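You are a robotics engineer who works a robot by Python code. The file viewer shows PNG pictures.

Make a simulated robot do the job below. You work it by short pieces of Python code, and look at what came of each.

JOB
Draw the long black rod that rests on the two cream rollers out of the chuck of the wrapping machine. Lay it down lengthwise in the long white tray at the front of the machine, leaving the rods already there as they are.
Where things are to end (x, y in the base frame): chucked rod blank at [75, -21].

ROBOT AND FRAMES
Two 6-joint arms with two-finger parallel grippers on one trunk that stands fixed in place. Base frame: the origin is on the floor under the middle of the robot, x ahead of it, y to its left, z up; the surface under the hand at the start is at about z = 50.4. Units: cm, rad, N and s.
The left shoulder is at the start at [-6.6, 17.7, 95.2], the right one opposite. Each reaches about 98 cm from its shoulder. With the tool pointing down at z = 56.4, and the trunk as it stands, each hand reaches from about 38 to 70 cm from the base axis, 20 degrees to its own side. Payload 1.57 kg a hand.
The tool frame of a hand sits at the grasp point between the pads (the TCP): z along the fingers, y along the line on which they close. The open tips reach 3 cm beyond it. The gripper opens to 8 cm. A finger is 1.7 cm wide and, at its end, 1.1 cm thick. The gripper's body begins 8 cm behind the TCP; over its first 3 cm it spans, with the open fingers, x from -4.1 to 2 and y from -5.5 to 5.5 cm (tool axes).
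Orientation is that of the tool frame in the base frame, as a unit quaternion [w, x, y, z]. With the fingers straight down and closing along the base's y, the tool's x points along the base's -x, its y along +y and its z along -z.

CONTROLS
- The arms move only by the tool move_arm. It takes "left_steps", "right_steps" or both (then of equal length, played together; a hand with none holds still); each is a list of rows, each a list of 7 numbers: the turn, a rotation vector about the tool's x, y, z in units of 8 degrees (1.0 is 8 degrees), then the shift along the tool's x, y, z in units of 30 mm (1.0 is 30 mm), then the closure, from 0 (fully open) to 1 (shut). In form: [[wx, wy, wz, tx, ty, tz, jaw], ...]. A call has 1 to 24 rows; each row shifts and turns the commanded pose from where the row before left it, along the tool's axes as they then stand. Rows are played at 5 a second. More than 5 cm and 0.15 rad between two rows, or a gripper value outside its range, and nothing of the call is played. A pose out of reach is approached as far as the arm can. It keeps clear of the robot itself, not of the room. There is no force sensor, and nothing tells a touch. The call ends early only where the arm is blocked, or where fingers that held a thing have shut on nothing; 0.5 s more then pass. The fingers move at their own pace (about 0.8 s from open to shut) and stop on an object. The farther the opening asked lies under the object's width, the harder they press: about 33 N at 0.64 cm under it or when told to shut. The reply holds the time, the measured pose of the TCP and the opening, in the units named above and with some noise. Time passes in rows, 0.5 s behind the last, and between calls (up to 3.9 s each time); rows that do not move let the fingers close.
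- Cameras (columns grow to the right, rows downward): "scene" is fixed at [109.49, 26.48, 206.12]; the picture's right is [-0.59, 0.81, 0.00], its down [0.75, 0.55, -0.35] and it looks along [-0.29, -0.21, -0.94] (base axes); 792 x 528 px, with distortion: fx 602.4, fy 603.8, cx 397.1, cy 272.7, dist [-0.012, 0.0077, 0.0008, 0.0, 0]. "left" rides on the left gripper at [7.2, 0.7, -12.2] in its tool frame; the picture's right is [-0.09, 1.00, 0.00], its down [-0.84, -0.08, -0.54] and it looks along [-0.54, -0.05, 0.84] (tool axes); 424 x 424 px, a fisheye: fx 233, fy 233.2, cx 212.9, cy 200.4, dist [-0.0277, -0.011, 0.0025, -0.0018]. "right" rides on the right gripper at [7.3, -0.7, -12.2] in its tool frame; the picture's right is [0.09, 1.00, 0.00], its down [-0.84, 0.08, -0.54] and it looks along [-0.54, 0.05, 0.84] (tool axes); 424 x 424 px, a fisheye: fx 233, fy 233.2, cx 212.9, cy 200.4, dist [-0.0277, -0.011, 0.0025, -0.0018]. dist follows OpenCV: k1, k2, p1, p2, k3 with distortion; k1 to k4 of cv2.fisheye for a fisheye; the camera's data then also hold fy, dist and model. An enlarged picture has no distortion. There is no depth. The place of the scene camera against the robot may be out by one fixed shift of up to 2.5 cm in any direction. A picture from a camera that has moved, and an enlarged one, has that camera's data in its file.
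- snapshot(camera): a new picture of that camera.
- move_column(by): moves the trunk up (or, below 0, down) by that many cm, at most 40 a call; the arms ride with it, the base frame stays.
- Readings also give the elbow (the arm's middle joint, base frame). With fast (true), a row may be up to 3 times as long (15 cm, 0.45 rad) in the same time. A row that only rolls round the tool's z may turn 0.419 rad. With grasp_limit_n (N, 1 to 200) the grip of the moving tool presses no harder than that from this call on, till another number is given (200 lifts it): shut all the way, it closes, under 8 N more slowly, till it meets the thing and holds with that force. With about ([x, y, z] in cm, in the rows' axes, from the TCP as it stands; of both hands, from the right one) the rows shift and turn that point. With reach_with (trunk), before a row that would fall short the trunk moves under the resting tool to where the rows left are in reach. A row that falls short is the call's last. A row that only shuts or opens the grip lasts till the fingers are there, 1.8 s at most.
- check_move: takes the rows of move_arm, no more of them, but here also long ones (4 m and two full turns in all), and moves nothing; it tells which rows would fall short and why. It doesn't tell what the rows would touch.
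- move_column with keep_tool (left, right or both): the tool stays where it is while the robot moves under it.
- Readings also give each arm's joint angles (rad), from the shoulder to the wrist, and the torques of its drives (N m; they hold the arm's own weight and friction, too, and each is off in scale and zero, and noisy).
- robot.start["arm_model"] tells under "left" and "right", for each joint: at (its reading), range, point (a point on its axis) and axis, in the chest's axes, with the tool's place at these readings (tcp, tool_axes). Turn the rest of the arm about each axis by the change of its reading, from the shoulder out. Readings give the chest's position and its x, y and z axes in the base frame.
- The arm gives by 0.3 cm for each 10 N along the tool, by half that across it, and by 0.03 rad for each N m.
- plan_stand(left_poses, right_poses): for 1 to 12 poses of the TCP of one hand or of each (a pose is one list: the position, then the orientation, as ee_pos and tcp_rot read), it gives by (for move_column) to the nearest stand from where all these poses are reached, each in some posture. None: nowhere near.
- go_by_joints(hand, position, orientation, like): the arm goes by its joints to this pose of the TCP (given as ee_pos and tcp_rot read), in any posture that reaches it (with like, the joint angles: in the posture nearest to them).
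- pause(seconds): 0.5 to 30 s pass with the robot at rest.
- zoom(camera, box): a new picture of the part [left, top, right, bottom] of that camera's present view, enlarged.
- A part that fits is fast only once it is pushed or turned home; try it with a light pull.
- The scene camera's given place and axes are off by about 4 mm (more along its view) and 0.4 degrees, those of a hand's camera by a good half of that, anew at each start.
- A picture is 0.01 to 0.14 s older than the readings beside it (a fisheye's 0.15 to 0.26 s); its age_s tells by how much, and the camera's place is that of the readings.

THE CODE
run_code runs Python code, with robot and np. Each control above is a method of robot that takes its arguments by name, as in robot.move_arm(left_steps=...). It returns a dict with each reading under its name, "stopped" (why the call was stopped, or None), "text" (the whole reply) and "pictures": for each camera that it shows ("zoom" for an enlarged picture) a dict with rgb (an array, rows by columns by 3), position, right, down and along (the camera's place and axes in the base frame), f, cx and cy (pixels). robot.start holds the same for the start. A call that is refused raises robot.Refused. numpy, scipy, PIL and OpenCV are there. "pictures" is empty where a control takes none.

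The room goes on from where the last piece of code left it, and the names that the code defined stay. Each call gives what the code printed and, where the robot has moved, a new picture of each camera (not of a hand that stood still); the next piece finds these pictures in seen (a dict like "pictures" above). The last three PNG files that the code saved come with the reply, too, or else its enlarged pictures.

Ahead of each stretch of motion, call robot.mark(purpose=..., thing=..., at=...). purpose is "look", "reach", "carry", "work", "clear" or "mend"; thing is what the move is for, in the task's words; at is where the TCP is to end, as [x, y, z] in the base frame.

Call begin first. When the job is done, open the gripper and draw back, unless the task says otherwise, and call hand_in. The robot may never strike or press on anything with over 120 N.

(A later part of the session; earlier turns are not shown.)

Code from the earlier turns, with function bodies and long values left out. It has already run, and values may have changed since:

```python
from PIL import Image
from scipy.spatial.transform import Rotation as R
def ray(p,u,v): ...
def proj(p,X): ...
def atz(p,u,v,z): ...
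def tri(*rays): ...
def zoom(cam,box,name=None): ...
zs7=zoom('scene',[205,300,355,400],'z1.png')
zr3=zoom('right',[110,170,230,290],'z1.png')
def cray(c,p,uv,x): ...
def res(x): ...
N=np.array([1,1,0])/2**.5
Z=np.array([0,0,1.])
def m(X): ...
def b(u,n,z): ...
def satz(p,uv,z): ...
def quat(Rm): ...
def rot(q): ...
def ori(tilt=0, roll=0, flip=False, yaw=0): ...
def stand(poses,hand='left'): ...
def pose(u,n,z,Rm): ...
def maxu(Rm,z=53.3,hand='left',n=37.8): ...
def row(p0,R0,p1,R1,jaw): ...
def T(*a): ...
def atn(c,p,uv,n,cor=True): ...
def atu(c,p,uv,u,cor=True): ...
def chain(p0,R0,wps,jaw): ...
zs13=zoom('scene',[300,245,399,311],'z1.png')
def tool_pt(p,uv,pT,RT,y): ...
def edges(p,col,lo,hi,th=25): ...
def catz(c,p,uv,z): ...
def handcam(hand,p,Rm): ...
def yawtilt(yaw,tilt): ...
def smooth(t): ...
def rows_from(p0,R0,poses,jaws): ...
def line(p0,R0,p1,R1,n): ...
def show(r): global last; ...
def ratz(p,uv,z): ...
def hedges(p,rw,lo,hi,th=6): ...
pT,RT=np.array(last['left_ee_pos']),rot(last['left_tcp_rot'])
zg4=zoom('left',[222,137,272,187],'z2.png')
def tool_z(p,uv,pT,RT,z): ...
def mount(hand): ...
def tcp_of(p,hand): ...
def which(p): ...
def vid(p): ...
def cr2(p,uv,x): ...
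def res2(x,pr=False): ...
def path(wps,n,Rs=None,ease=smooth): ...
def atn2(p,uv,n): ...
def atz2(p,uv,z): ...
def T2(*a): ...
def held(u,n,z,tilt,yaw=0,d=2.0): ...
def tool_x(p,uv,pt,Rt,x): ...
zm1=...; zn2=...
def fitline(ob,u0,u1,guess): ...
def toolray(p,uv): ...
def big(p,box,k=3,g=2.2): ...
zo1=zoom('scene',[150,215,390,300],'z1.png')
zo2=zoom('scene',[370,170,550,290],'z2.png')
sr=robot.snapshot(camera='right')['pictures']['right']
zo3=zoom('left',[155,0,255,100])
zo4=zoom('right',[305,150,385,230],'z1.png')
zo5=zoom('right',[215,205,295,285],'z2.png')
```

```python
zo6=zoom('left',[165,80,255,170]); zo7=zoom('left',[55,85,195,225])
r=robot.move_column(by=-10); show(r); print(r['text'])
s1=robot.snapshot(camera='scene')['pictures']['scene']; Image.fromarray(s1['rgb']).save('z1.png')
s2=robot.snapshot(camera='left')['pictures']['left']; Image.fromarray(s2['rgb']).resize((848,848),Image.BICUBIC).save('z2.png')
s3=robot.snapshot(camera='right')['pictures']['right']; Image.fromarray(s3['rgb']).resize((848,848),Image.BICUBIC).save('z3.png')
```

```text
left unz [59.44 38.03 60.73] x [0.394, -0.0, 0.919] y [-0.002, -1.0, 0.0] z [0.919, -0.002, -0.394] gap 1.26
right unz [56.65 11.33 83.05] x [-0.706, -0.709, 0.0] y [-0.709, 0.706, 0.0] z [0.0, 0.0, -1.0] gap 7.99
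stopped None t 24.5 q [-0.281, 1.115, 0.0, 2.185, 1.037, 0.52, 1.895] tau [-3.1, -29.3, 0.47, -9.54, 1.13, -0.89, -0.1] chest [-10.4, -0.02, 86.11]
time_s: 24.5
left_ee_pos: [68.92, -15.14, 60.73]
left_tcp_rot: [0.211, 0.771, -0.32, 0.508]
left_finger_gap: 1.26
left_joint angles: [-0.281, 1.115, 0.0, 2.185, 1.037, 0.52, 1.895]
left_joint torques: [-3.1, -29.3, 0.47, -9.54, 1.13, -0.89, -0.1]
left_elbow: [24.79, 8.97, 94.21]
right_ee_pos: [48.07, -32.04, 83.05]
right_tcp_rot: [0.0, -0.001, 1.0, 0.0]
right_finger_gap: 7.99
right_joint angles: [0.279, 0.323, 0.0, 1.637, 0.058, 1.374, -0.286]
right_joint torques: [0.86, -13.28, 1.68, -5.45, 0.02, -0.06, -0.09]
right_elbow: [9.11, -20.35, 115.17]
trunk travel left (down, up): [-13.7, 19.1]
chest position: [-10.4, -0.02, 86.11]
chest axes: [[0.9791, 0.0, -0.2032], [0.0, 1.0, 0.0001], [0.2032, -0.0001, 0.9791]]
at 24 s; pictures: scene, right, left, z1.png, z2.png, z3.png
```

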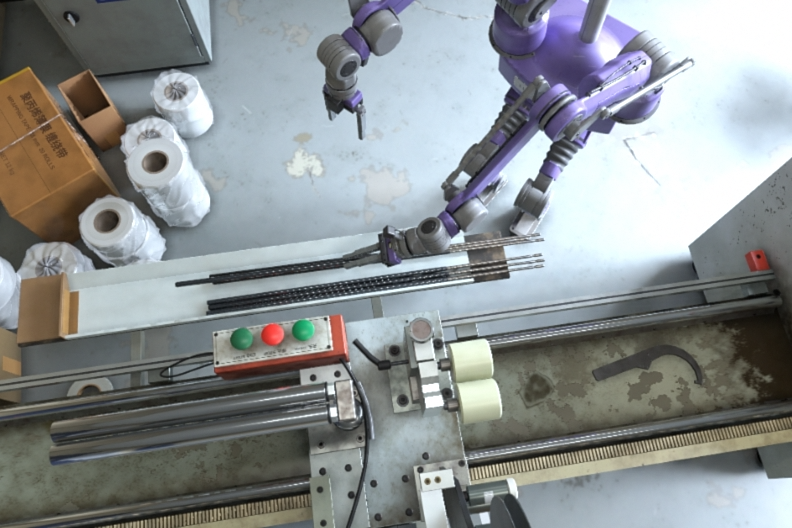

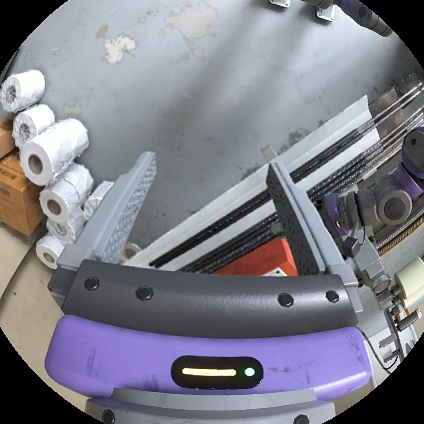

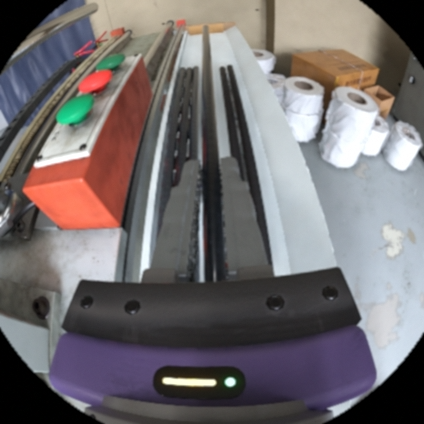

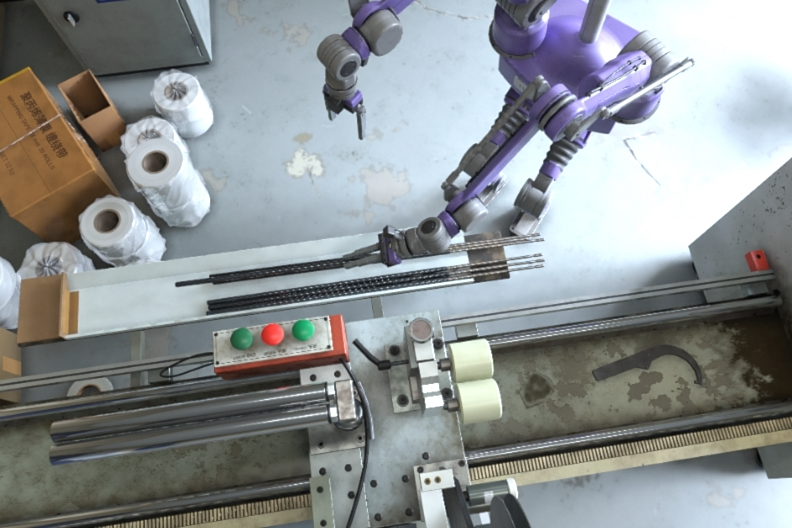

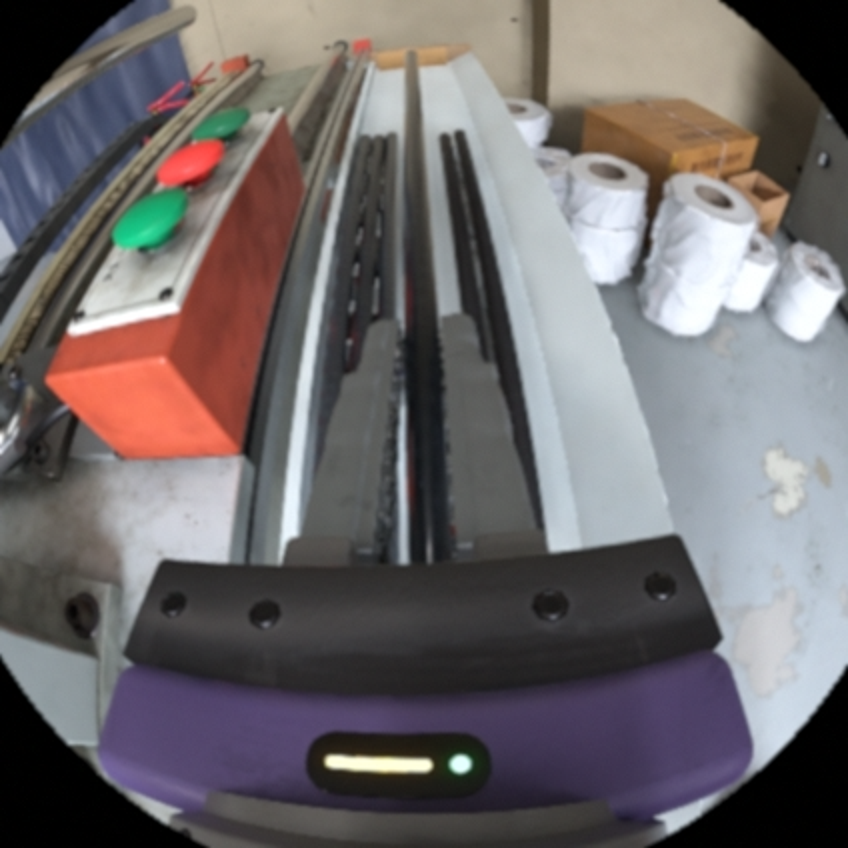

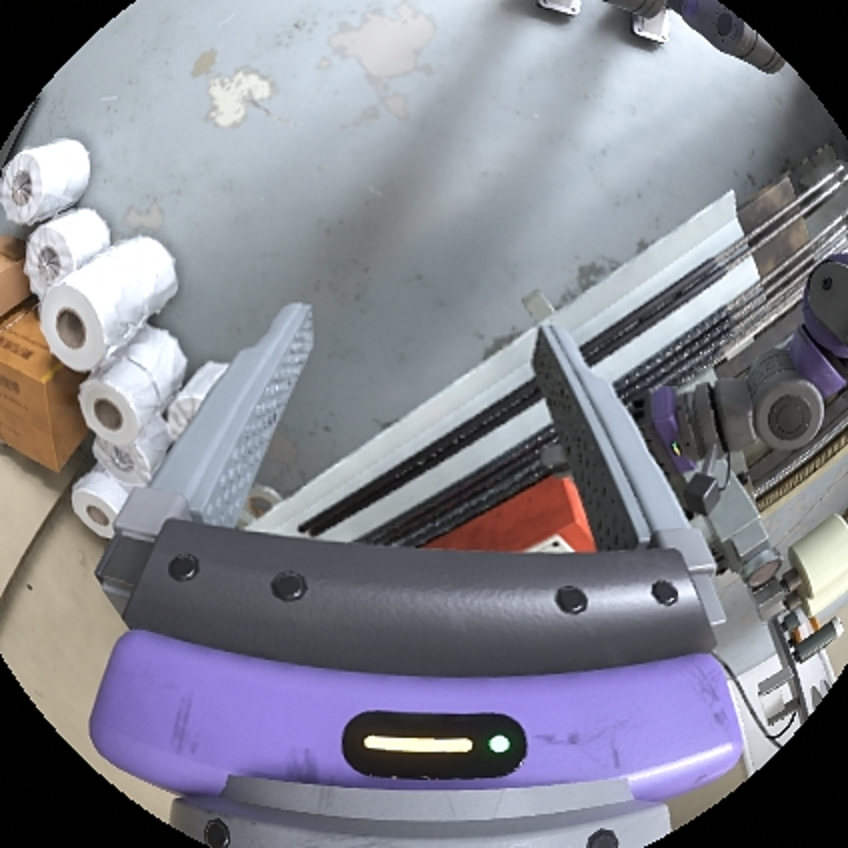

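```python
zp1=zoom('left',[160,55,270,165],'z1.png')
zp2=zoom('left',[155,0,255,100])
zp3=zoom('right',[190,160,290,260],'z2.png')
zp4=zoom('scene',[165,235,385,320],'z3.png')
print('left cam lane')
for rw in (100,150,200,250,300,350,390):
    e=hedges(zp1,rw,20,400,10); print(rw,'u %.1f'%atz2(zp1,(200,rw),51.3)[0],[round(atz2(zp1,(x,rw),51.3)[1],2) for x in e])
print('from above')
for rw in (150,250,330):
    e=hedges(zo6,rw,20,400,10); print(rw,'u %.1f'%atz2(zo6,(200,rw),51.3)[0],[round(atz2(zo6,(x,rw),51.3)[1],2) for x in e])
print('right cam')
for col in (30,150,270):
    e=edges(zp3,col,2,423,15); print(col,[atz2(zp3,(col,x),51.3)[:2] for x in e][:7])
print('scene')
for col in (50,400,750):
    print(col,[atz2(zs13,(col,e),51.3)[:2] for e in edges(zs13,col,5,500,15)][:6])
print(m(zp1['position']),m(zp3['position']))
```

```text
left cam lane
100 u 95.6 [np.float64(48.83), np.float64(48.42), np.float64(47.61), np.float64(46.86), np.float64(46.08), np.float64(45.25), np.float64(43.64), np.float64(43.37), np.float64(43.09), np.float64(41.97), np.float64(41.64), np.float64(40.67), np.float64(40.39), np.float64(39.82), np.float64(37.72), np.float64(36.17), np.float64(34.81), np.float64(34.58), np.float64(33.22), np.float64(32.02)]
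150 u 90.0 [np.float64(46.26), np.float64(46.05), np.float64(45.23), np.float64(43.56), np.float64(43.36), np.float64(43.23), np.float64(43.06), np.float64(42.04), np.float64(41.82), np.float64(41.56), np.float64(40.32), np.float64(39.81), np.float64(37.65), np.float64(36.2), np.float64(34.84), np.float64(34.59), np.float64(33.25)]
200 u 85.2 [np.float64(47.57), np.float64(46.82), np.float64(46.03), np.float64(45.21), np.float64(43.55), np.float64(43.34), np.float64(43.22), np.float64(43.0), np.float64(41.98), np.float64(41.81), np.float64(41.7), np.float64(41.5), np.float64(40.32), np.float64(39.8), np.float64(37.65), np.float64(36.22), np.float64(34.88), np.float64(34.6), np.float64(33.28), np.float64(31.99)]
250 u 81.0 [np.float64(46.0), np.float64(45.19), np.float64(43.53), np.float64(41.99), np.float64(41.79), np.float64(41.65), np.float64(40.3), np.float64(39.79), np.float64(37.67), np.float64(36.23), np.float64(34.9), np.float64(34.61), np.float64(33.3), np.float64(31.97)]
300 u 77.3 [np.float64(45.99), np.float64(45.17), np.float64(43.5), np.float64(43.28), np.float64(43.15), np.float64(41.98), np.float64(41.75), np.float64(41.64), np.float64(40.36), np.float64(40.21), np.float64(39.78), np.float64(37.66), np.float64(36.24), np.float64(34.93), np.float64(34.62), np.float64(33.32), np.float64(31.96)]
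350 u 74.1 [np.float64(45.97), np.float64(45.16), np.float64(43.26), np.float64(43.12), np.float64(41.72), np.float64(40.36), np.float64(40.2), np.float64(39.77), np.float64(37.69), np.float64(36.24), np.float64(34.95), np.float64(34.63), np.float64(33.34), np.float64(31.95)]
390 u 71.7 [np.float64(45.96), np.float64(45.15), np.float64(43.25), np.float64(43.09), np.float64(41.71), np.float64(41.54), np.float64(40.19), np.float64(39.77), np.float64(37.72), np.float64(36.25), np.float64(34.96), np.float64(34.64), np.float64(33.35)]
from above
150 u 98.6 [np.float64(49.53), np.float64(48.66), np.float64(46.75), np.float64(45.93), np.float64(44.33), np.float64(44.16), np.float64(44.02), np.float64(43.84), np.float64(42.86), np.float64(42.41), np.float64(38.01), np.float64(36.9), np.float64(35.55), np.float64(35.32), np.float64(33.96)]
250 u 90.1 [np.float64(48.65), np.float64(46.59), np.float64(45.78), np.float64(45.55), np.float64(44.22), np.float64(42.68), np.float64(41.1), np.float64(38.02), np.float64(36.85), np.float64(35.5), np.float64(35.23), np.float64(33.9)]
330 u 84.3 [np.float64(48.54), np.float64(46.49), np.float64(45.66), np.float64(45.46), np.float64(44.11), np.float64(43.89), np.float64(43.76), np.float64(42.55), np.float64(42.39), np.float64(42.28), np.float64(41.05), np.float64(38.1), np.float64(36.79), np.float64(35.46), np.float64(35.18), np.float64(33.86)]
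right cam
30 [array([75.58, 27.79]), array([79.98, 32.69]), array([82.82, 35.85]), array([86.21, 39.63])]
150 [array([66.74, 27.81]), array([70.59, 32.75]), array([73.05, 35.91]), array([75.92, 39.61]), array([77.21, 41.26]), array([79.3 , 43.95])]
270 [array([58.84, 27.82]), array([62.23, 32.87]), array([63.24, 34.36]), array([63.32, 34.48]), array([64.36, 36.03]), array([66.76, 39.59]), array([67.45, 40.63])]
scene
50 [array([72.83, 31.64]), array([72.95, 32.9 ]), array([73.24, 35.92]), array([73.63, 39.86]), array([73.68, 40.36]), array([73.69, 40.47])]
400 [array([60.61, 31.65]), array([60.78, 33.02]), array([60.95, 34.39]), array([61.16, 36.05]), array([61.62, 39.79]), array([61.68, 40.33])]
750 [array([48.52, 33.15]), array([48.73, 34.52]), array([48.77, 34.82]), array([48.97, 36.14]), array([49.51, 39.76]), array([49.59, 40.3 ])]
[51.07 37.29 71.98] [52.04  5.68 95.44]
at 24 s; pictures: z1.png, z2.png, z3.png
```

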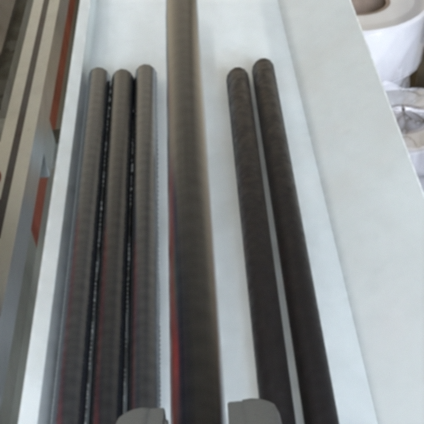

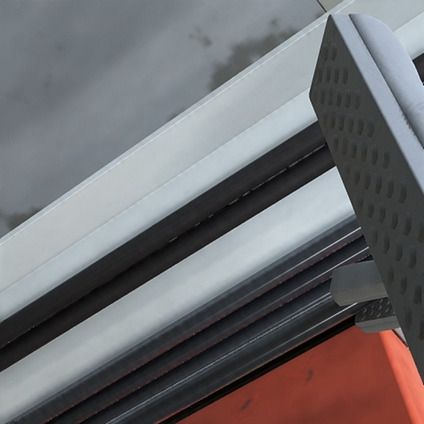

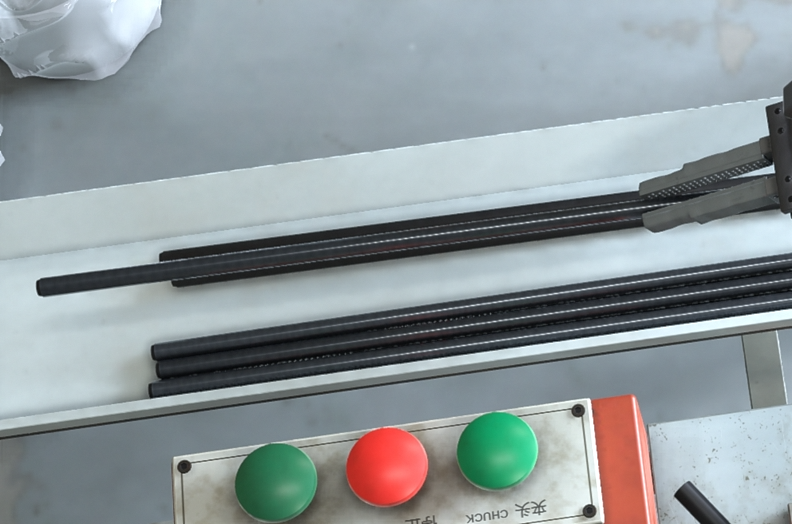

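```python
print('rod tip by left cam',atu('l',zp2,(219,166),105.2,False),atz2(zp1,(186,100),59.8),T2((zp4,(37,288)),(zp2,(219,166))))
pc,Rc=np.array(last['left_ee_pos']),rot(last['left_tcp_rot'])
Rn=R.from_rotvec(Z*np.radians(0.15)+N*np.radians(0.25)).as_matrix()@Rc
pn=b(58.9,38.1,54.7)
L=rows_from(pc,Rc,line(pc,Rc,pn,Rn,8),1.0)
c=robot.check_move(left_steps=L+[row(pn,Rn,pn-2.6*Z,Rn,1.0)]); print(c['text'])
if 'every row' in c['text']:
    r=robot.move_arm(left_steps=L); show(r); cmdL=(pn,Rn)
    zq1=zoom('left',[150,75,270,195],'z1.png')
    zq2=zoom('right',[205,165,295,255],'z2.png')
    zq3=zoom('scene',[300,235,432,323],'z3.png')
    zq4=zoom('left',[155,0,255,100])
```

```text
rod tip by left cam [105.2   37.76  60.21] [77.09 38.08 59.8 ] (array([105.81,  37.86,  59.82]), [0.22, 0.22])
rows 8 max step cm 1.11 rad 0.001
every row is in reach
left unz [58.96 38.08 54.53] x [0.394, -0.0, 0.919] y [-0.002, -1.0, 0.0] z [0.919, -0.002, -0.394] gap 1.26
right unz [56.71 11.34 82.95] x [-0.707, -0.707, 0.0] y [-0.707, 0.707, 0.0] z [0.0, 0.0, -1.0] gap 7.99
stopped None t 26.3 q [-0.271, 1.262, 0.0, 2.244, 1.044, 0.529, 1.887] tau [-3.26, -30.17, -0.37, -9.18, 1.01, -0.9, -0.01] chest [-10.46, -0.06, 86.11]
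at 26 s; pictures: scene, left, z1.png, z2.png, z3.png
```

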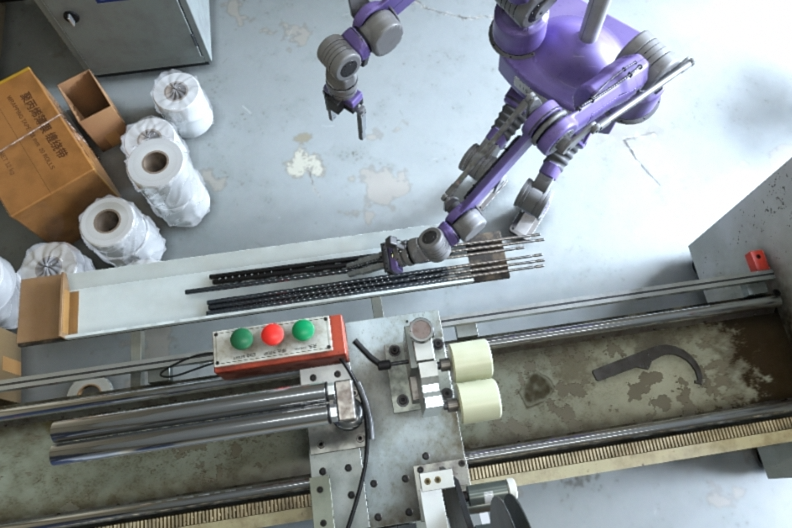

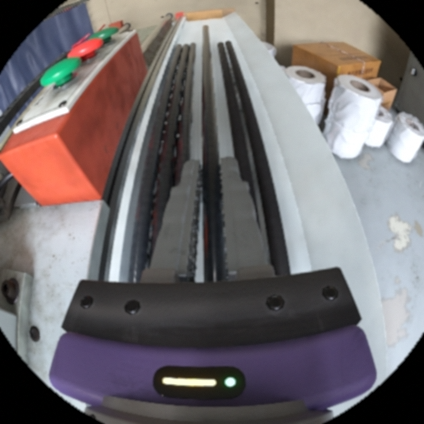

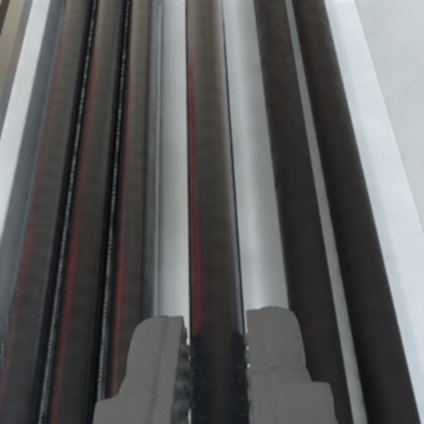

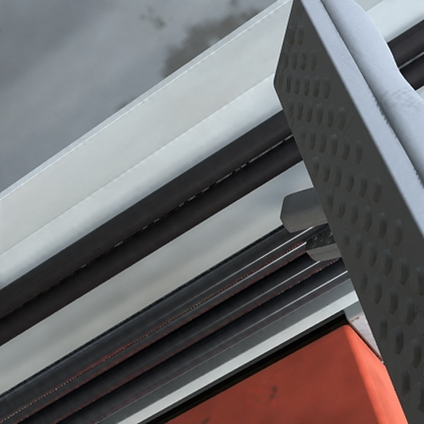

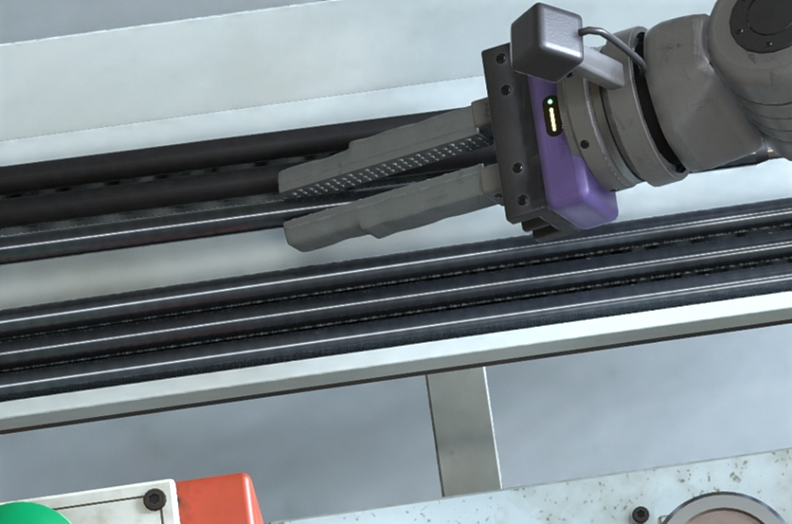

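```python
for rw in (10,100,180,250,300):
    e=hedges(zq1,rw,100,400,8); print(rw,'u %.1f'%ratz(zq1,(200,rw),51.3)[0],[float(round(ratz(zq1,(x,rw),51.3)[1],2)) for x in e],'| at 53.5',[float(round(ratz(zq1,(x,rw),53.5)[1],2)) for x in e if 175<x<250])
print('fingers',[ratz(zq1,uv,54.0) for uv in [(128,350),(305,345)]],[ratz(zq1,uv,55.2) for uv in [(96,402),(331,384)]])
print('scene')
for col in (20,150,260):
    print(col,[float(round(atz2(zq3,(col,e),51.3)[1],2)) for e in edges(zq3,col,120,400,10)],atz2(zq3,(col,260),51.3)[0])
print('right')
for col in (20,150,260):
    print(col,[float(round(atz2(zq2,(col,e),51.3)[1],2)) for e in edges(zq2,col,2,423,8)],atz2(zq2,(col,300),51.3)[0])
zq5=zoom('scene',[175,255,274,321],'z1.png')
zq6=zoom('scene',[440,215,554,291],'z2.png')
zq7=zoom('right',[320,80,420,180],'z3.png')
for col in (150,400,700):
    print(col,[float(round(atz2(zq5,(col,e),51.3)[1],2)) for e in edges(zq5,col,60,500,10)],atz2(zq5,(col,260),51.3)[0])
for col in (180,500):
    print(col,[float(round(atz2(zq6,(col,e),51.3)[1],2)) for e in edges(zq6,col,100,450,10)],atz2(zq6,(col,260),51.3)[0])
# finger outline, tool frame
print('finger',[tool_z(zg4,uv,pT,RT,zz) for uv,zz in [((280,190),2.5),((315,285),1.0),((345,336),0.2),((393,342),0.0),((423,410),-0.8)]])
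```

```text
10 u 83.1 [41.89, 41.7, 41.6, 41.44, 40.54, 40.25, 40.14, 40.01, 39.09, 37.68, 37.45, 36.14, 34.79, 34.51, 33.16, 31.93] | at 53.5 [38.85, 37.65, 37.45]
100 u 76.1 [41.94, 41.8, 41.68, 41.58, 41.47, 41.33, 40.52, 40.21, 40.12, 39.1, 37.56, 37.48, 36.17, 34.85, 34.55, 33.22, 31.91] | at 53.5 [38.85, 37.55, 37.47]
180 u 71.3 [41.91, 41.66, 41.56, 41.31, 40.49, 40.19, 40.09, 39.1, 39.0, 37.59, 37.5, 36.2, 34.89, 34.57, 33.25] | at 53.5 [38.85, 38.77, 37.57, 37.49]
250 u 67.8 [41.65, 41.56, 41.29, 40.16, 40.06, 39.94, 39.1, 37.71, 37.59, 37.52, 36.22, 34.92, 34.59, 33.28] | at 53.5 [38.85, 37.67, 37.57, 37.51]
300 u 65.7 [41.64, 41.54, 41.46, 40.15, 40.05, 39.1, 37.71, 37.61, 37.52, 36.24, 34.94, 34.61, 33.3] | at 53.5 [38.85, 37.67, 37.58, 37.51]
fingers [array([61.51, 40.21, 54.  ]), array([61.22, 36.19, 54.  ])] [array([59.14, 40.52, 55.2 ]), array([59.12, 35.92, 55.2 ])]
scene
20 [31.66, 32.9, 34.47, 35.93, 36.22, 36.37, 36.81, 36.95, 37.53, 37.68, 39.84, 40.37, 40.46, 40.89, 41.18, 41.27, 41.84, 41.98, 42.69, 42.79, 42.88, 43.4, 43.5, 43.87] 74.23919005634271
150 [31.66, 32.94, 34.37, 34.57, 35.98, 36.42, 36.86, 37.01, 37.59, 37.73, 39.8, 40.33, 40.43, 40.86, 41.14, 41.24, 41.86, 41.95, 42.43, 42.66, 42.76, 43.42, 43.51, 43.84, 44.17, 44.97] 68.37858941548453
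260 [33.0, 34.63, 36.0, 36.49, 36.92, 37.02, 37.6, 37.75, 39.82, 40.3, 40.4, 41.12, 41.21, 41.83, 41.97, 42.64, 42.73, 42.88, 43.4, 43.49, 43.87, 44.2, 45.0, 45.52, 45.7] 63.418030802412424
right
20 [27.76, 32.69, 35.86, 38.8, 38.99, 39.18, 40.65, 41.3] 77.10436396744986
150 [27.78, 28.05, 30.89, 32.77, 35.93, 38.83, 39.06, 41.24, 42.76, 44.26, 45.14, 45.96, 46.23] 71.51628755175317
260 [27.79, 30.9, 32.84, 34.37, 34.47, 36.02, 38.84, 39.01, 39.87, 40.04, 40.56, 40.68, 41.21, 42.11, 42.23, 42.78, 43.65, 43.84, 44.22, 45.18, 45.96, 46.29, 46.96] 66.7988074066546
150 [31.6, 36.01, 37.3, 37.52, 44.17] 103.74774981782815
400 [31.61, 32.64, 34.18, 34.25, 35.71, 35.78, 35.85, 36.18, 37.4, 37.55, 39.88, 42.74, 44.18, 44.95] 95.35272771151361
700 [31.62, 32.76, 35.8, 36.2, 36.27, 36.75, 36.85, 37.61, 39.84, 40.41, 40.52, 40.95, 41.27, 41.91, 41.98, 42.72, 42.83, 43.43, 43.53, 43.88, 44.2, 44.97, 45.53, 45.7] 85.27318584987712
180 [33.51, 33.59, 33.72, 33.85, 34.02, 34.11, 34.5, 35.01, 35.23, 35.4, 35.7, 35.78, 36.17, 36.29, 36.46, 36.89, 37.1, 37.19, 37.36, 37.44, 37.78, 39.89, 40.1, 40.35, 40.43, 40.73, 41.52, 41.6, 41.69, 41.85, 41.98, 42.06, 42.43, 43.06, 43.18, 43.26, 43.43, 43.55, 43.64, 44.01, 44.25] 28.969142057807417
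500 [32.3, 33.69, 33.9, 33.99, 34.12, 34.25, 34.51, 34.6, 35.59, 35.67, 35.8, 35.93, 36.23, 37.04, 37.21, 37.47, 37.89, 39.88, 40.05, 40.14, 40.3, 40.39, 40.68, 41.56, 41.73, 41.81, 41.94, 42.06, 42.36, 43.15, 43.31, 43.4, 43.52, 43.65, 43.94] 16.265749662531675
finger [array([0.96, 3.3 , 2.5 ]), array([0.64, 3.37, 1.  ]), array([0.51, 3.49, 0.2 ]), array([0.52, 3.86, 0.  ]), array([ 0.3 ,  3.94, -0.8 ])]
at 26 s; pictures: z1.png, z2.png, z3.png
```

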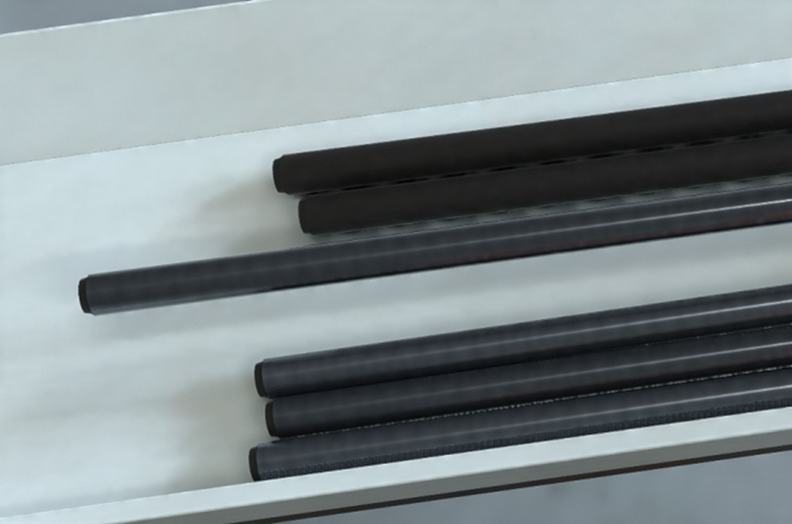

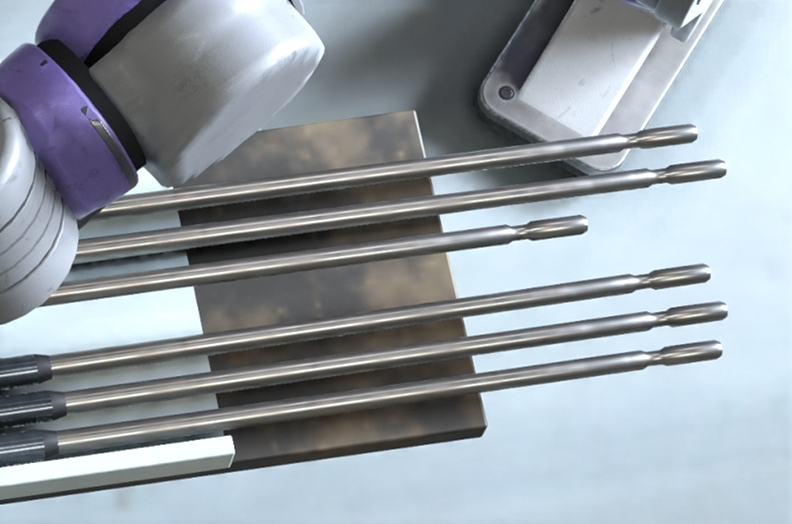

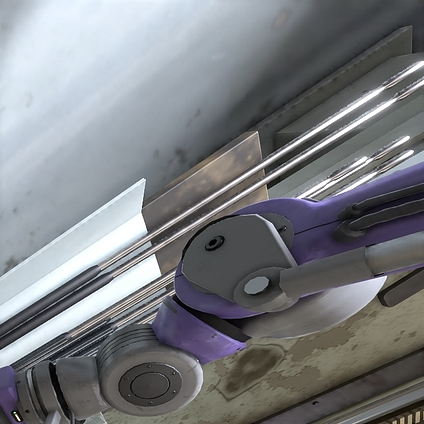

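```python
pn=cmdL[0]-1.72*Z; Rn=R.from_rotvec(N*np.radians(0.9)).as_matrix()@cmdL[1]
robot.mark(purpose='carry',thing='long black rod, to the long white tray',at=[float(a) for a in pn])
L=rows_from(*cmdL,line(*cmdL,pn,Rn,5),1.0)
r=robot.move_arm(left_steps=L); show(r); cmdL=(pn,Rn)
def measure():
    global zq1,zq2,zq3,zq5,zq6
    zq1=zoom('left',[150,75,270,195],'z1.png')
    zq2=zoom('right',[205,165,295,255],'z2.png')
    zq3=zoom('scene',[300,235,432,323],'z3.png')
    zq5=zoom('scene',[175,255,274,321]); zq6=zoom('scene',[440,215,554,291])
    for rw in (10,180,280):
        e=hedges(zq1,rw,100,400,8); print('L',rw,'u %.1f'%ratz(zq1,(200,rw),51.3)[0],[float(round(ratz(zq1,(x,rw),51.3)[1],2)) for x in e])
    for col in (20,260): print('S',[float(round(atz2(zq3,(col,e),51.3)[1],2)) for e in edges(zq3,col,120,400,10)],atz2(zq3,(col,260),51.3)[0].round(1))
    for col in (20,240): print('R',[float(round(atz2(zq2,(col,e),51.3)[1],2)) for e in edges(zq2,col,2,423,8)],atz2(zq2,(col,300),51.3)[0].round(1))
    for col in (400,): print('S',[float(round(atz2(zq5,(col,e),51.3)[1],2)) for e in edges(zq5,col,60,500,10)],atz2(zq5,(col,260),51.3)[0].round(1))
    for col in (480,): print('S',[float(round(atz2(zq6,(col,e),51.3)[1],2)) for e in edges(zq6,col,100,450,10)],atz2(zq6,(col,260),51.3)[0].round(1))
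measure()
```

```text
rows 5 max step cm 0.51 rad 0.005
left unz [58.96 38.25 52.89] x [0.407, -0.002, 0.914] y [0.002, -1.0, -0.003] z [0.914, 0.003, -0.407] gap 1.26
right unz [56.7  11.33 82.94] x [-0.707, -0.707, 0.0] y [-0.707, 0.707, 0.0] z [0.0, 0.0, -1.0] gap 7.99
stopped None t 27.8 q [-0.272, 1.302, 0.0, 2.244, 1.014, 0.527, 1.913] tau [-2.75, -29.3, 0.22, -9.35, 1.16, -0.84, -0.11] chest [-10.47, -0.06, 86.11]
L 10 u 78.2 [41.83, 41.69, 41.57, 41.47, 41.29, 40.29, 40.15, 38.89, 38.78, 37.71, 37.59, 36.03, 34.7, 34.42, 33.06, 31.83]
L 180 u 68.4 [41.45, 40.28, 40.08, 39.96, 39.85, 38.89, 37.69, 37.6, 36.11, 34.8, 34.48, 33.15]
L 280 u 64.3 [40.06, 39.94, 39.82, 38.89, 37.68, 37.6, 37.53, 37.44, 36.14, 34.84, 34.51]
S [31.66, 32.9, 34.47, 35.93, 37.1, 37.68, 37.77, 38.3, 38.45, 39.84, 40.37, 40.46, 40.89, 41.18, 41.27, 41.84, 41.98, 42.69, 42.79, 42.88, 43.4, 43.5, 43.87] 74.2
S [33.0, 36.05, 37.07, 37.6, 37.7, 38.28, 38.43, 39.82, 40.3, 40.4, 41.12, 41.21, 41.83, 41.97, 42.64, 42.73, 42.88, 43.4, 43.49, 43.87, 44.2, 45.0, 45.52, 45.7] 63.4
R [27.76, 28.04, 28.14, 30.9, 32.68, 35.86, 36.85, 37.39, 37.57, 37.69, 39.05, 39.61, 39.87, 41.29] 77.1
R [27.79, 28.05, 28.18, 30.88, 32.83, 34.48, 35.99, 36.74, 37.39, 37.55, 37.77, 38.44, 38.55, 39.06, 39.35, 39.46, 39.92, 40.57, 40.74, 41.22, 42.13, 42.25, 42.74, 43.68, 43.81, 44.25, 45.16, 45.95, 46.28, 47.03] 67.6
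S [31.61, 32.64, 34.14, 34.25, 35.74, 37.19, 38.55, 39.88, 42.74, 44.18, 44.95] 95.4
S [33.7, 33.87, 34.0, 34.13, 34.22, 34.52, 35.38, 35.55, 35.68, 35.81, 35.9, 36.24, 37.18, 37.35, 37.56, 37.99, 39.89, 40.06, 40.14, 40.31, 40.4, 40.69, 41.53, 41.74, 41.82, 41.95, 42.07, 42.36, 43.15, 43.32, 43.4, 43.53, 43.65, 43.94, 44.07, 44.15, 45.35, 45.76] 17.1
at 28 s; pictures: scene, left, z1.png, z2.png, z3.png
```

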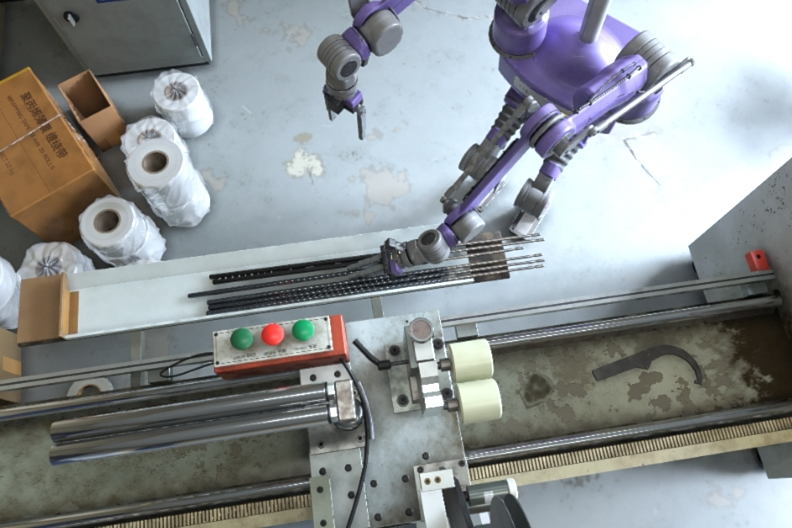

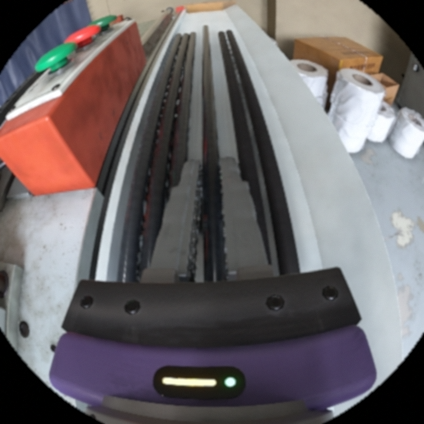

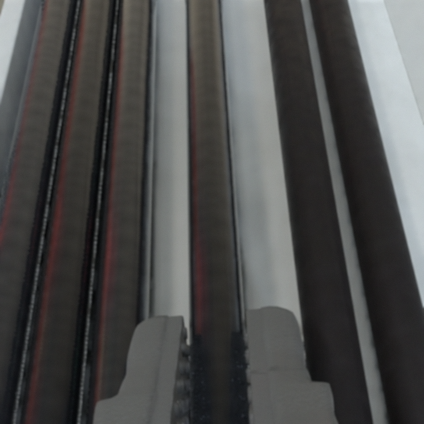

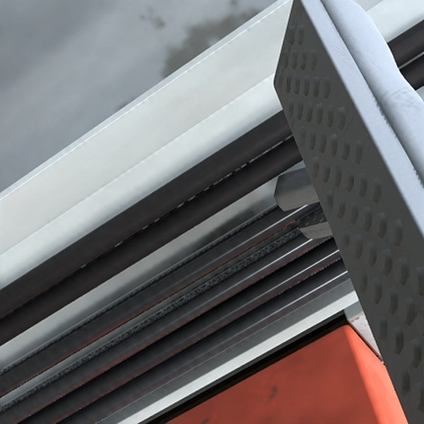

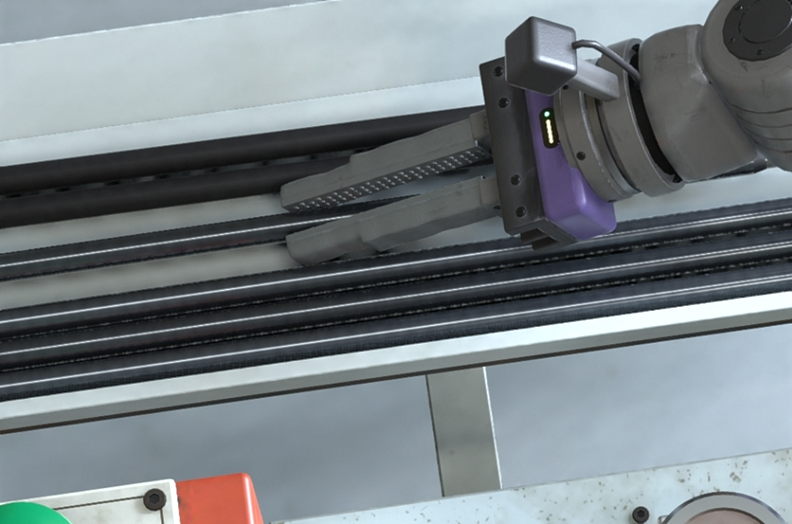

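```python
pn=cmdL[0]-0.17*Z-0.07*N; Rn=cmdL[1]
L=rows_from(*cmdL,[(pn,Rn),(pn,Rn)],1.0)+[[0,0,0,0,0,0,0.78],[0,0,0,0,0,0,0.78]]
r=robot.move_arm(left_steps=L); show(r); cmdL=(pn,Rn)
measure()
```

```text
rows 2 max step cm 0.18 rad 0.000
left unz [58.95 37.99 52.63] x [0.403, -0.0, 0.915] y [0.002, -1.0, -0.001] z [0.915, 0.002, -0.403] gap 1.78
right unz [56.67 11.31 82.96] x [-0.707, -0.707, 0.0] y [-0.707, 0.707, 0.0] z [0.0, 0.0, -1.0] gap 7.99
stopped None t 29.4 q [-0.274, 1.309, 0.0, 2.246, 1.014, 0.525, 1.913] tau [-2.22, -26.79, 0.06, -7.81, 0.23, -0.25, -0.13] chest [-10.5, -0.05, 86.1]
L 10 u 78.1 [41.73, 40.69, 40.54, 40.42, 38.82, 38.7, 37.73, 37.61, 35.78, 33.13, 31.96]
L 180 u 68.3 [40.68, 40.58, 40.4, 40.26, 38.81, 37.73, 37.63, 35.84, 33.22]
L 280 u 64.2 [40.68, 40.57, 40.4, 40.25, 38.81, 37.63, 35.87]
S [31.66, 32.8, 35.54, 37.19, 37.73, 37.87, 38.3, 38.55, 40.13, 40.7, 40.8, 41.18, 41.41, 41.98, 42.13, 42.84, 43.4, 43.5, 43.87] 74.2
S [32.95, 35.66, 37.22, 37.75, 37.85, 38.57, 40.16, 40.69, 40.78, 41.45, 41.97, 42.12, 42.88, 43.4, 43.49, 43.87, 44.2, 45.0, 45.52, 45.7] 63.4
R [27.76, 28.04, 30.9, 32.63, 34.21, 35.52, 36.62, 37.04, 37.28, 38.62, 39.62, 39.94, 40.2] 77.1
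R [27.79, 28.09, 28.18, 30.88, 32.78, 34.28, 35.62, 36.52, 36.74, 37.23, 38.0, 38.11, 38.61, 39.64, 40.16, 40.93, 41.11, 41.53, 42.26, 42.38, 42.87, 43.69, 43.82, 44.26, 45.17, 45.96, 46.23, 46.97] 67.6
S [31.61, 32.6, 35.38, 37.19, 38.45, 38.59, 40.16, 42.85, 44.18, 44.95] 95.4
S [33.61, 33.7, 33.79, 33.91, 34.04, 34.13, 34.43, 34.99, 35.12, 35.21, 35.34, 35.47, 35.77, 37.56, 37.73, 37.94, 38.37, 40.4, 40.56, 40.82, 40.9, 41.19, 41.7, 41.9, 41.99, 42.11, 42.24, 42.53, 43.15, 43.32, 43.4, 43.53, 43.65, 43.94, 44.07, 44.15, 45.35, 45.76] 17.1
at 29 s; pictures: scene, left, z1.png, z2.png, z3.png
```

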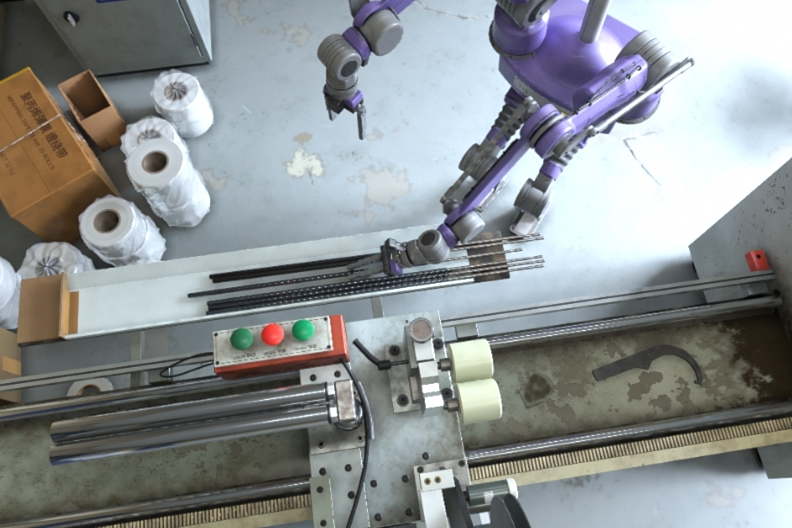

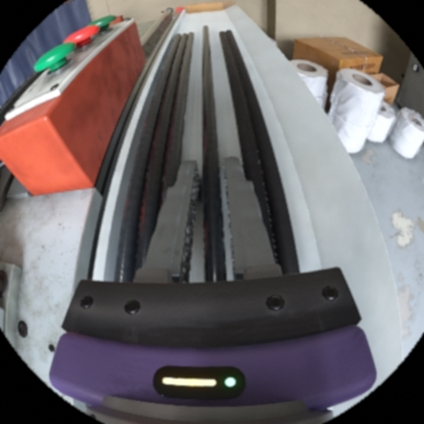

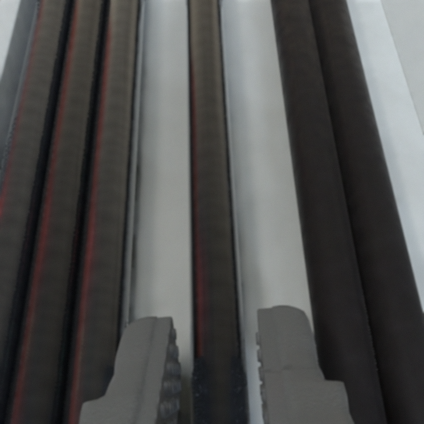

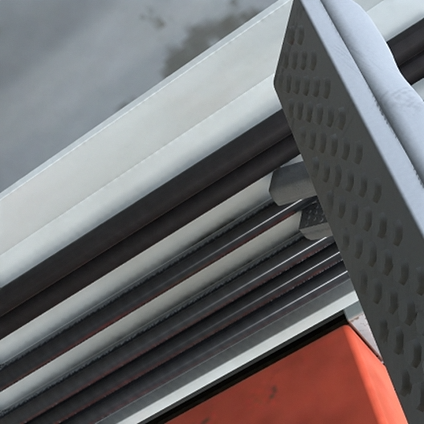

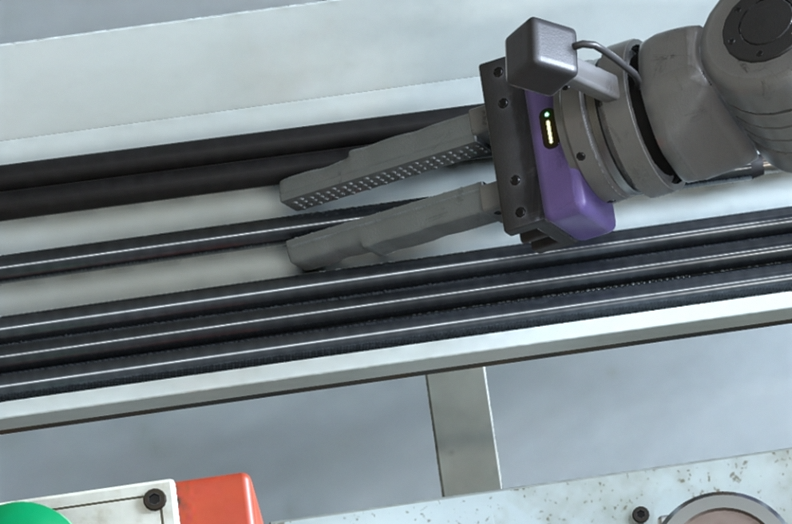

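```python
t0=m(cmdL[0])
ps=path([t0,t0+[0,0,4],t0+[-2,-0.5,11],t0+[-10,-3,22]],12,(cmdL[1],cmdL[1]))
zs_=np.array([p[2] for p,_ in ps])-t0[2]
jaws=[float(0.78*np.clip(1-(z-4.5)/12,0,1)) for z in zs_]
print(np.c_[np.array([m(p) for p,_ in ps]),jaws])
robot.mark(purpose='clear',thing='long black rod in the long white tray',at=[float(a) for a in ps[-1][0]])
L=rows_from(*cmdL,ps,jaws)
c=robot.check_move(left_steps=L); print(c['text'])
if 'every row' in c['text']:
    r=robot.move_arm(left_steps=L); show(r); cmdL=ps[-1]
    zf1=zoom('scene',[175,255,274,321],'z1.png'); zf2=zoom('scene',[440,215,554,291],'z2.png'); zf3=zoom('scene',[150,190,570,370],'z3.png')
    for col in (400,): print('S',[float(round(atz2(zf1,(col,e),51.3)[1],2)) for e in edges(zf1,col,60,500,10)])
```

```text
[[58.9  38.03 53.31  0.78]
 [58.9  38.03 54.69  0.78]
 [58.9  38.03 56.74  0.78]
 [58.56 37.95 59.29  0.65]
 [57.59 37.71 62.13  0.47]
 [56.42 37.4  64.91  0.29]
 [55.01 36.98 67.56  0.11]
 [53.39 36.48 69.96  0.  ]
 [51.75 35.96 71.97  0.  ]
 [50.3  35.49 73.5   0.  ]
 [49.28 35.15 74.47  0.  ]
 [48.9  35.03 74.81  0.  ]]
rows 12 max step cm 3.04 rad 0.000
every row is in reach
left unz [48.89 35.06 74.61] x [0.411, 0.001, 0.911] y [0.005, -1.0, -0.001] z [0.911, 0.005, -0.411] gap 8.0
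right unz [56.67 11.32 82.96] x [-0.707, -0.707, 0.0] y [-0.707, 0.707, 0.0] z [0.0, 0.0, -1.0] gap 7.99
stopped None t 32.3 q [-0.251, 0.579, 0.0, 2.248, 1.023, 0.546, 1.902] tau [-1.59, -20.43, 0.0, -8.1, 0.16, -0.17, -0.13] chest [-10.5, -0.05, 86.1]
S [31.61, 32.6, 35.38, 37.19, 38.45, 38.59, 40.16, 42.85, 44.18, 44.95]
at 32 s; pictures: scene, left, z1.png, z2.png, z3.png
```

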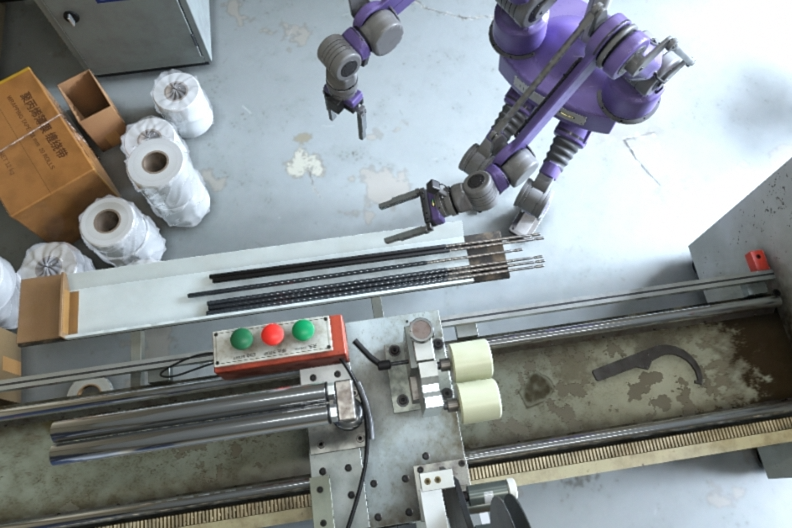

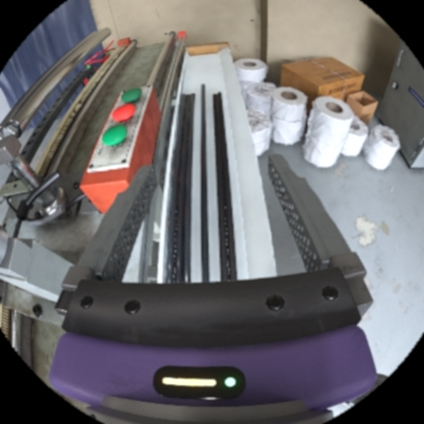

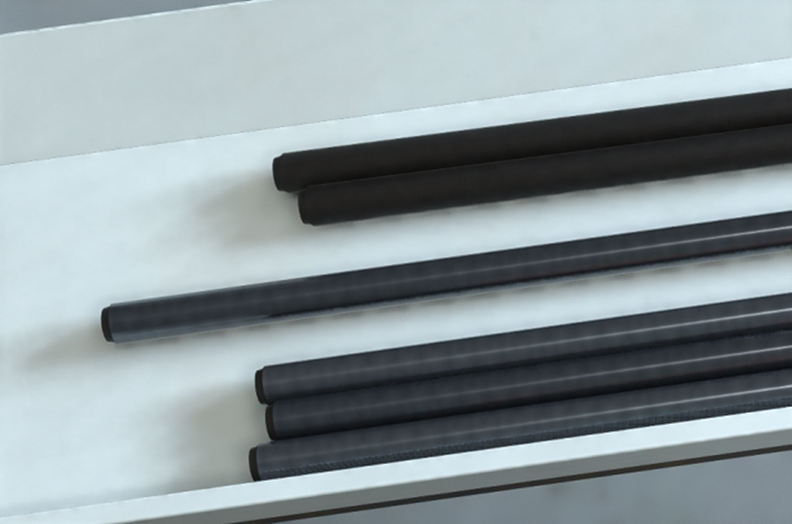

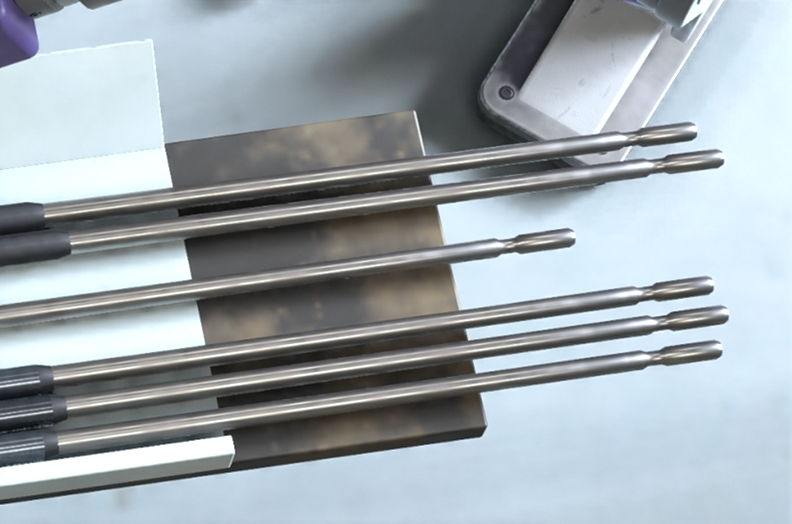

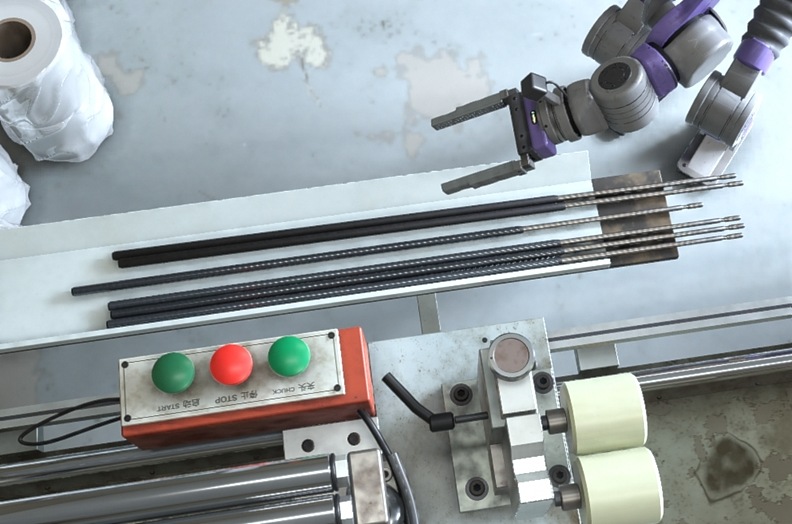

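```python
tip=atz2(zf1,(102,324),51.3); end=atz2(zf2,(576,237),51.3); jun=atz2(zf3,(524,230),51.3)
print(tip,end,jun)
for nm,X in (('tip',tip),('end',end),('middle',(tip+end)/2),('black middle',(tip+jun)/2)):
    print(nm,b(*X),np.linalg.norm(b(*X)[:2]-[75,-21]).round(1))
```

```text
[105.43  37.85  51.3 ] [13.03 38.   51.3 ] [39.86 38.08 51.3 ]
tip [101.31 -47.78  51.3 ] 37.5
end [36.08 17.66 51.3 ] 54.9
middle [ 68.7  -15.06  51.3 ] 8.7
black middle [ 78.21 -24.52  51.3 ] 4.8
at 32 s; pictures: none, as the robot has not moved
```

Request:
hand_in()

```text
Handed in.
```

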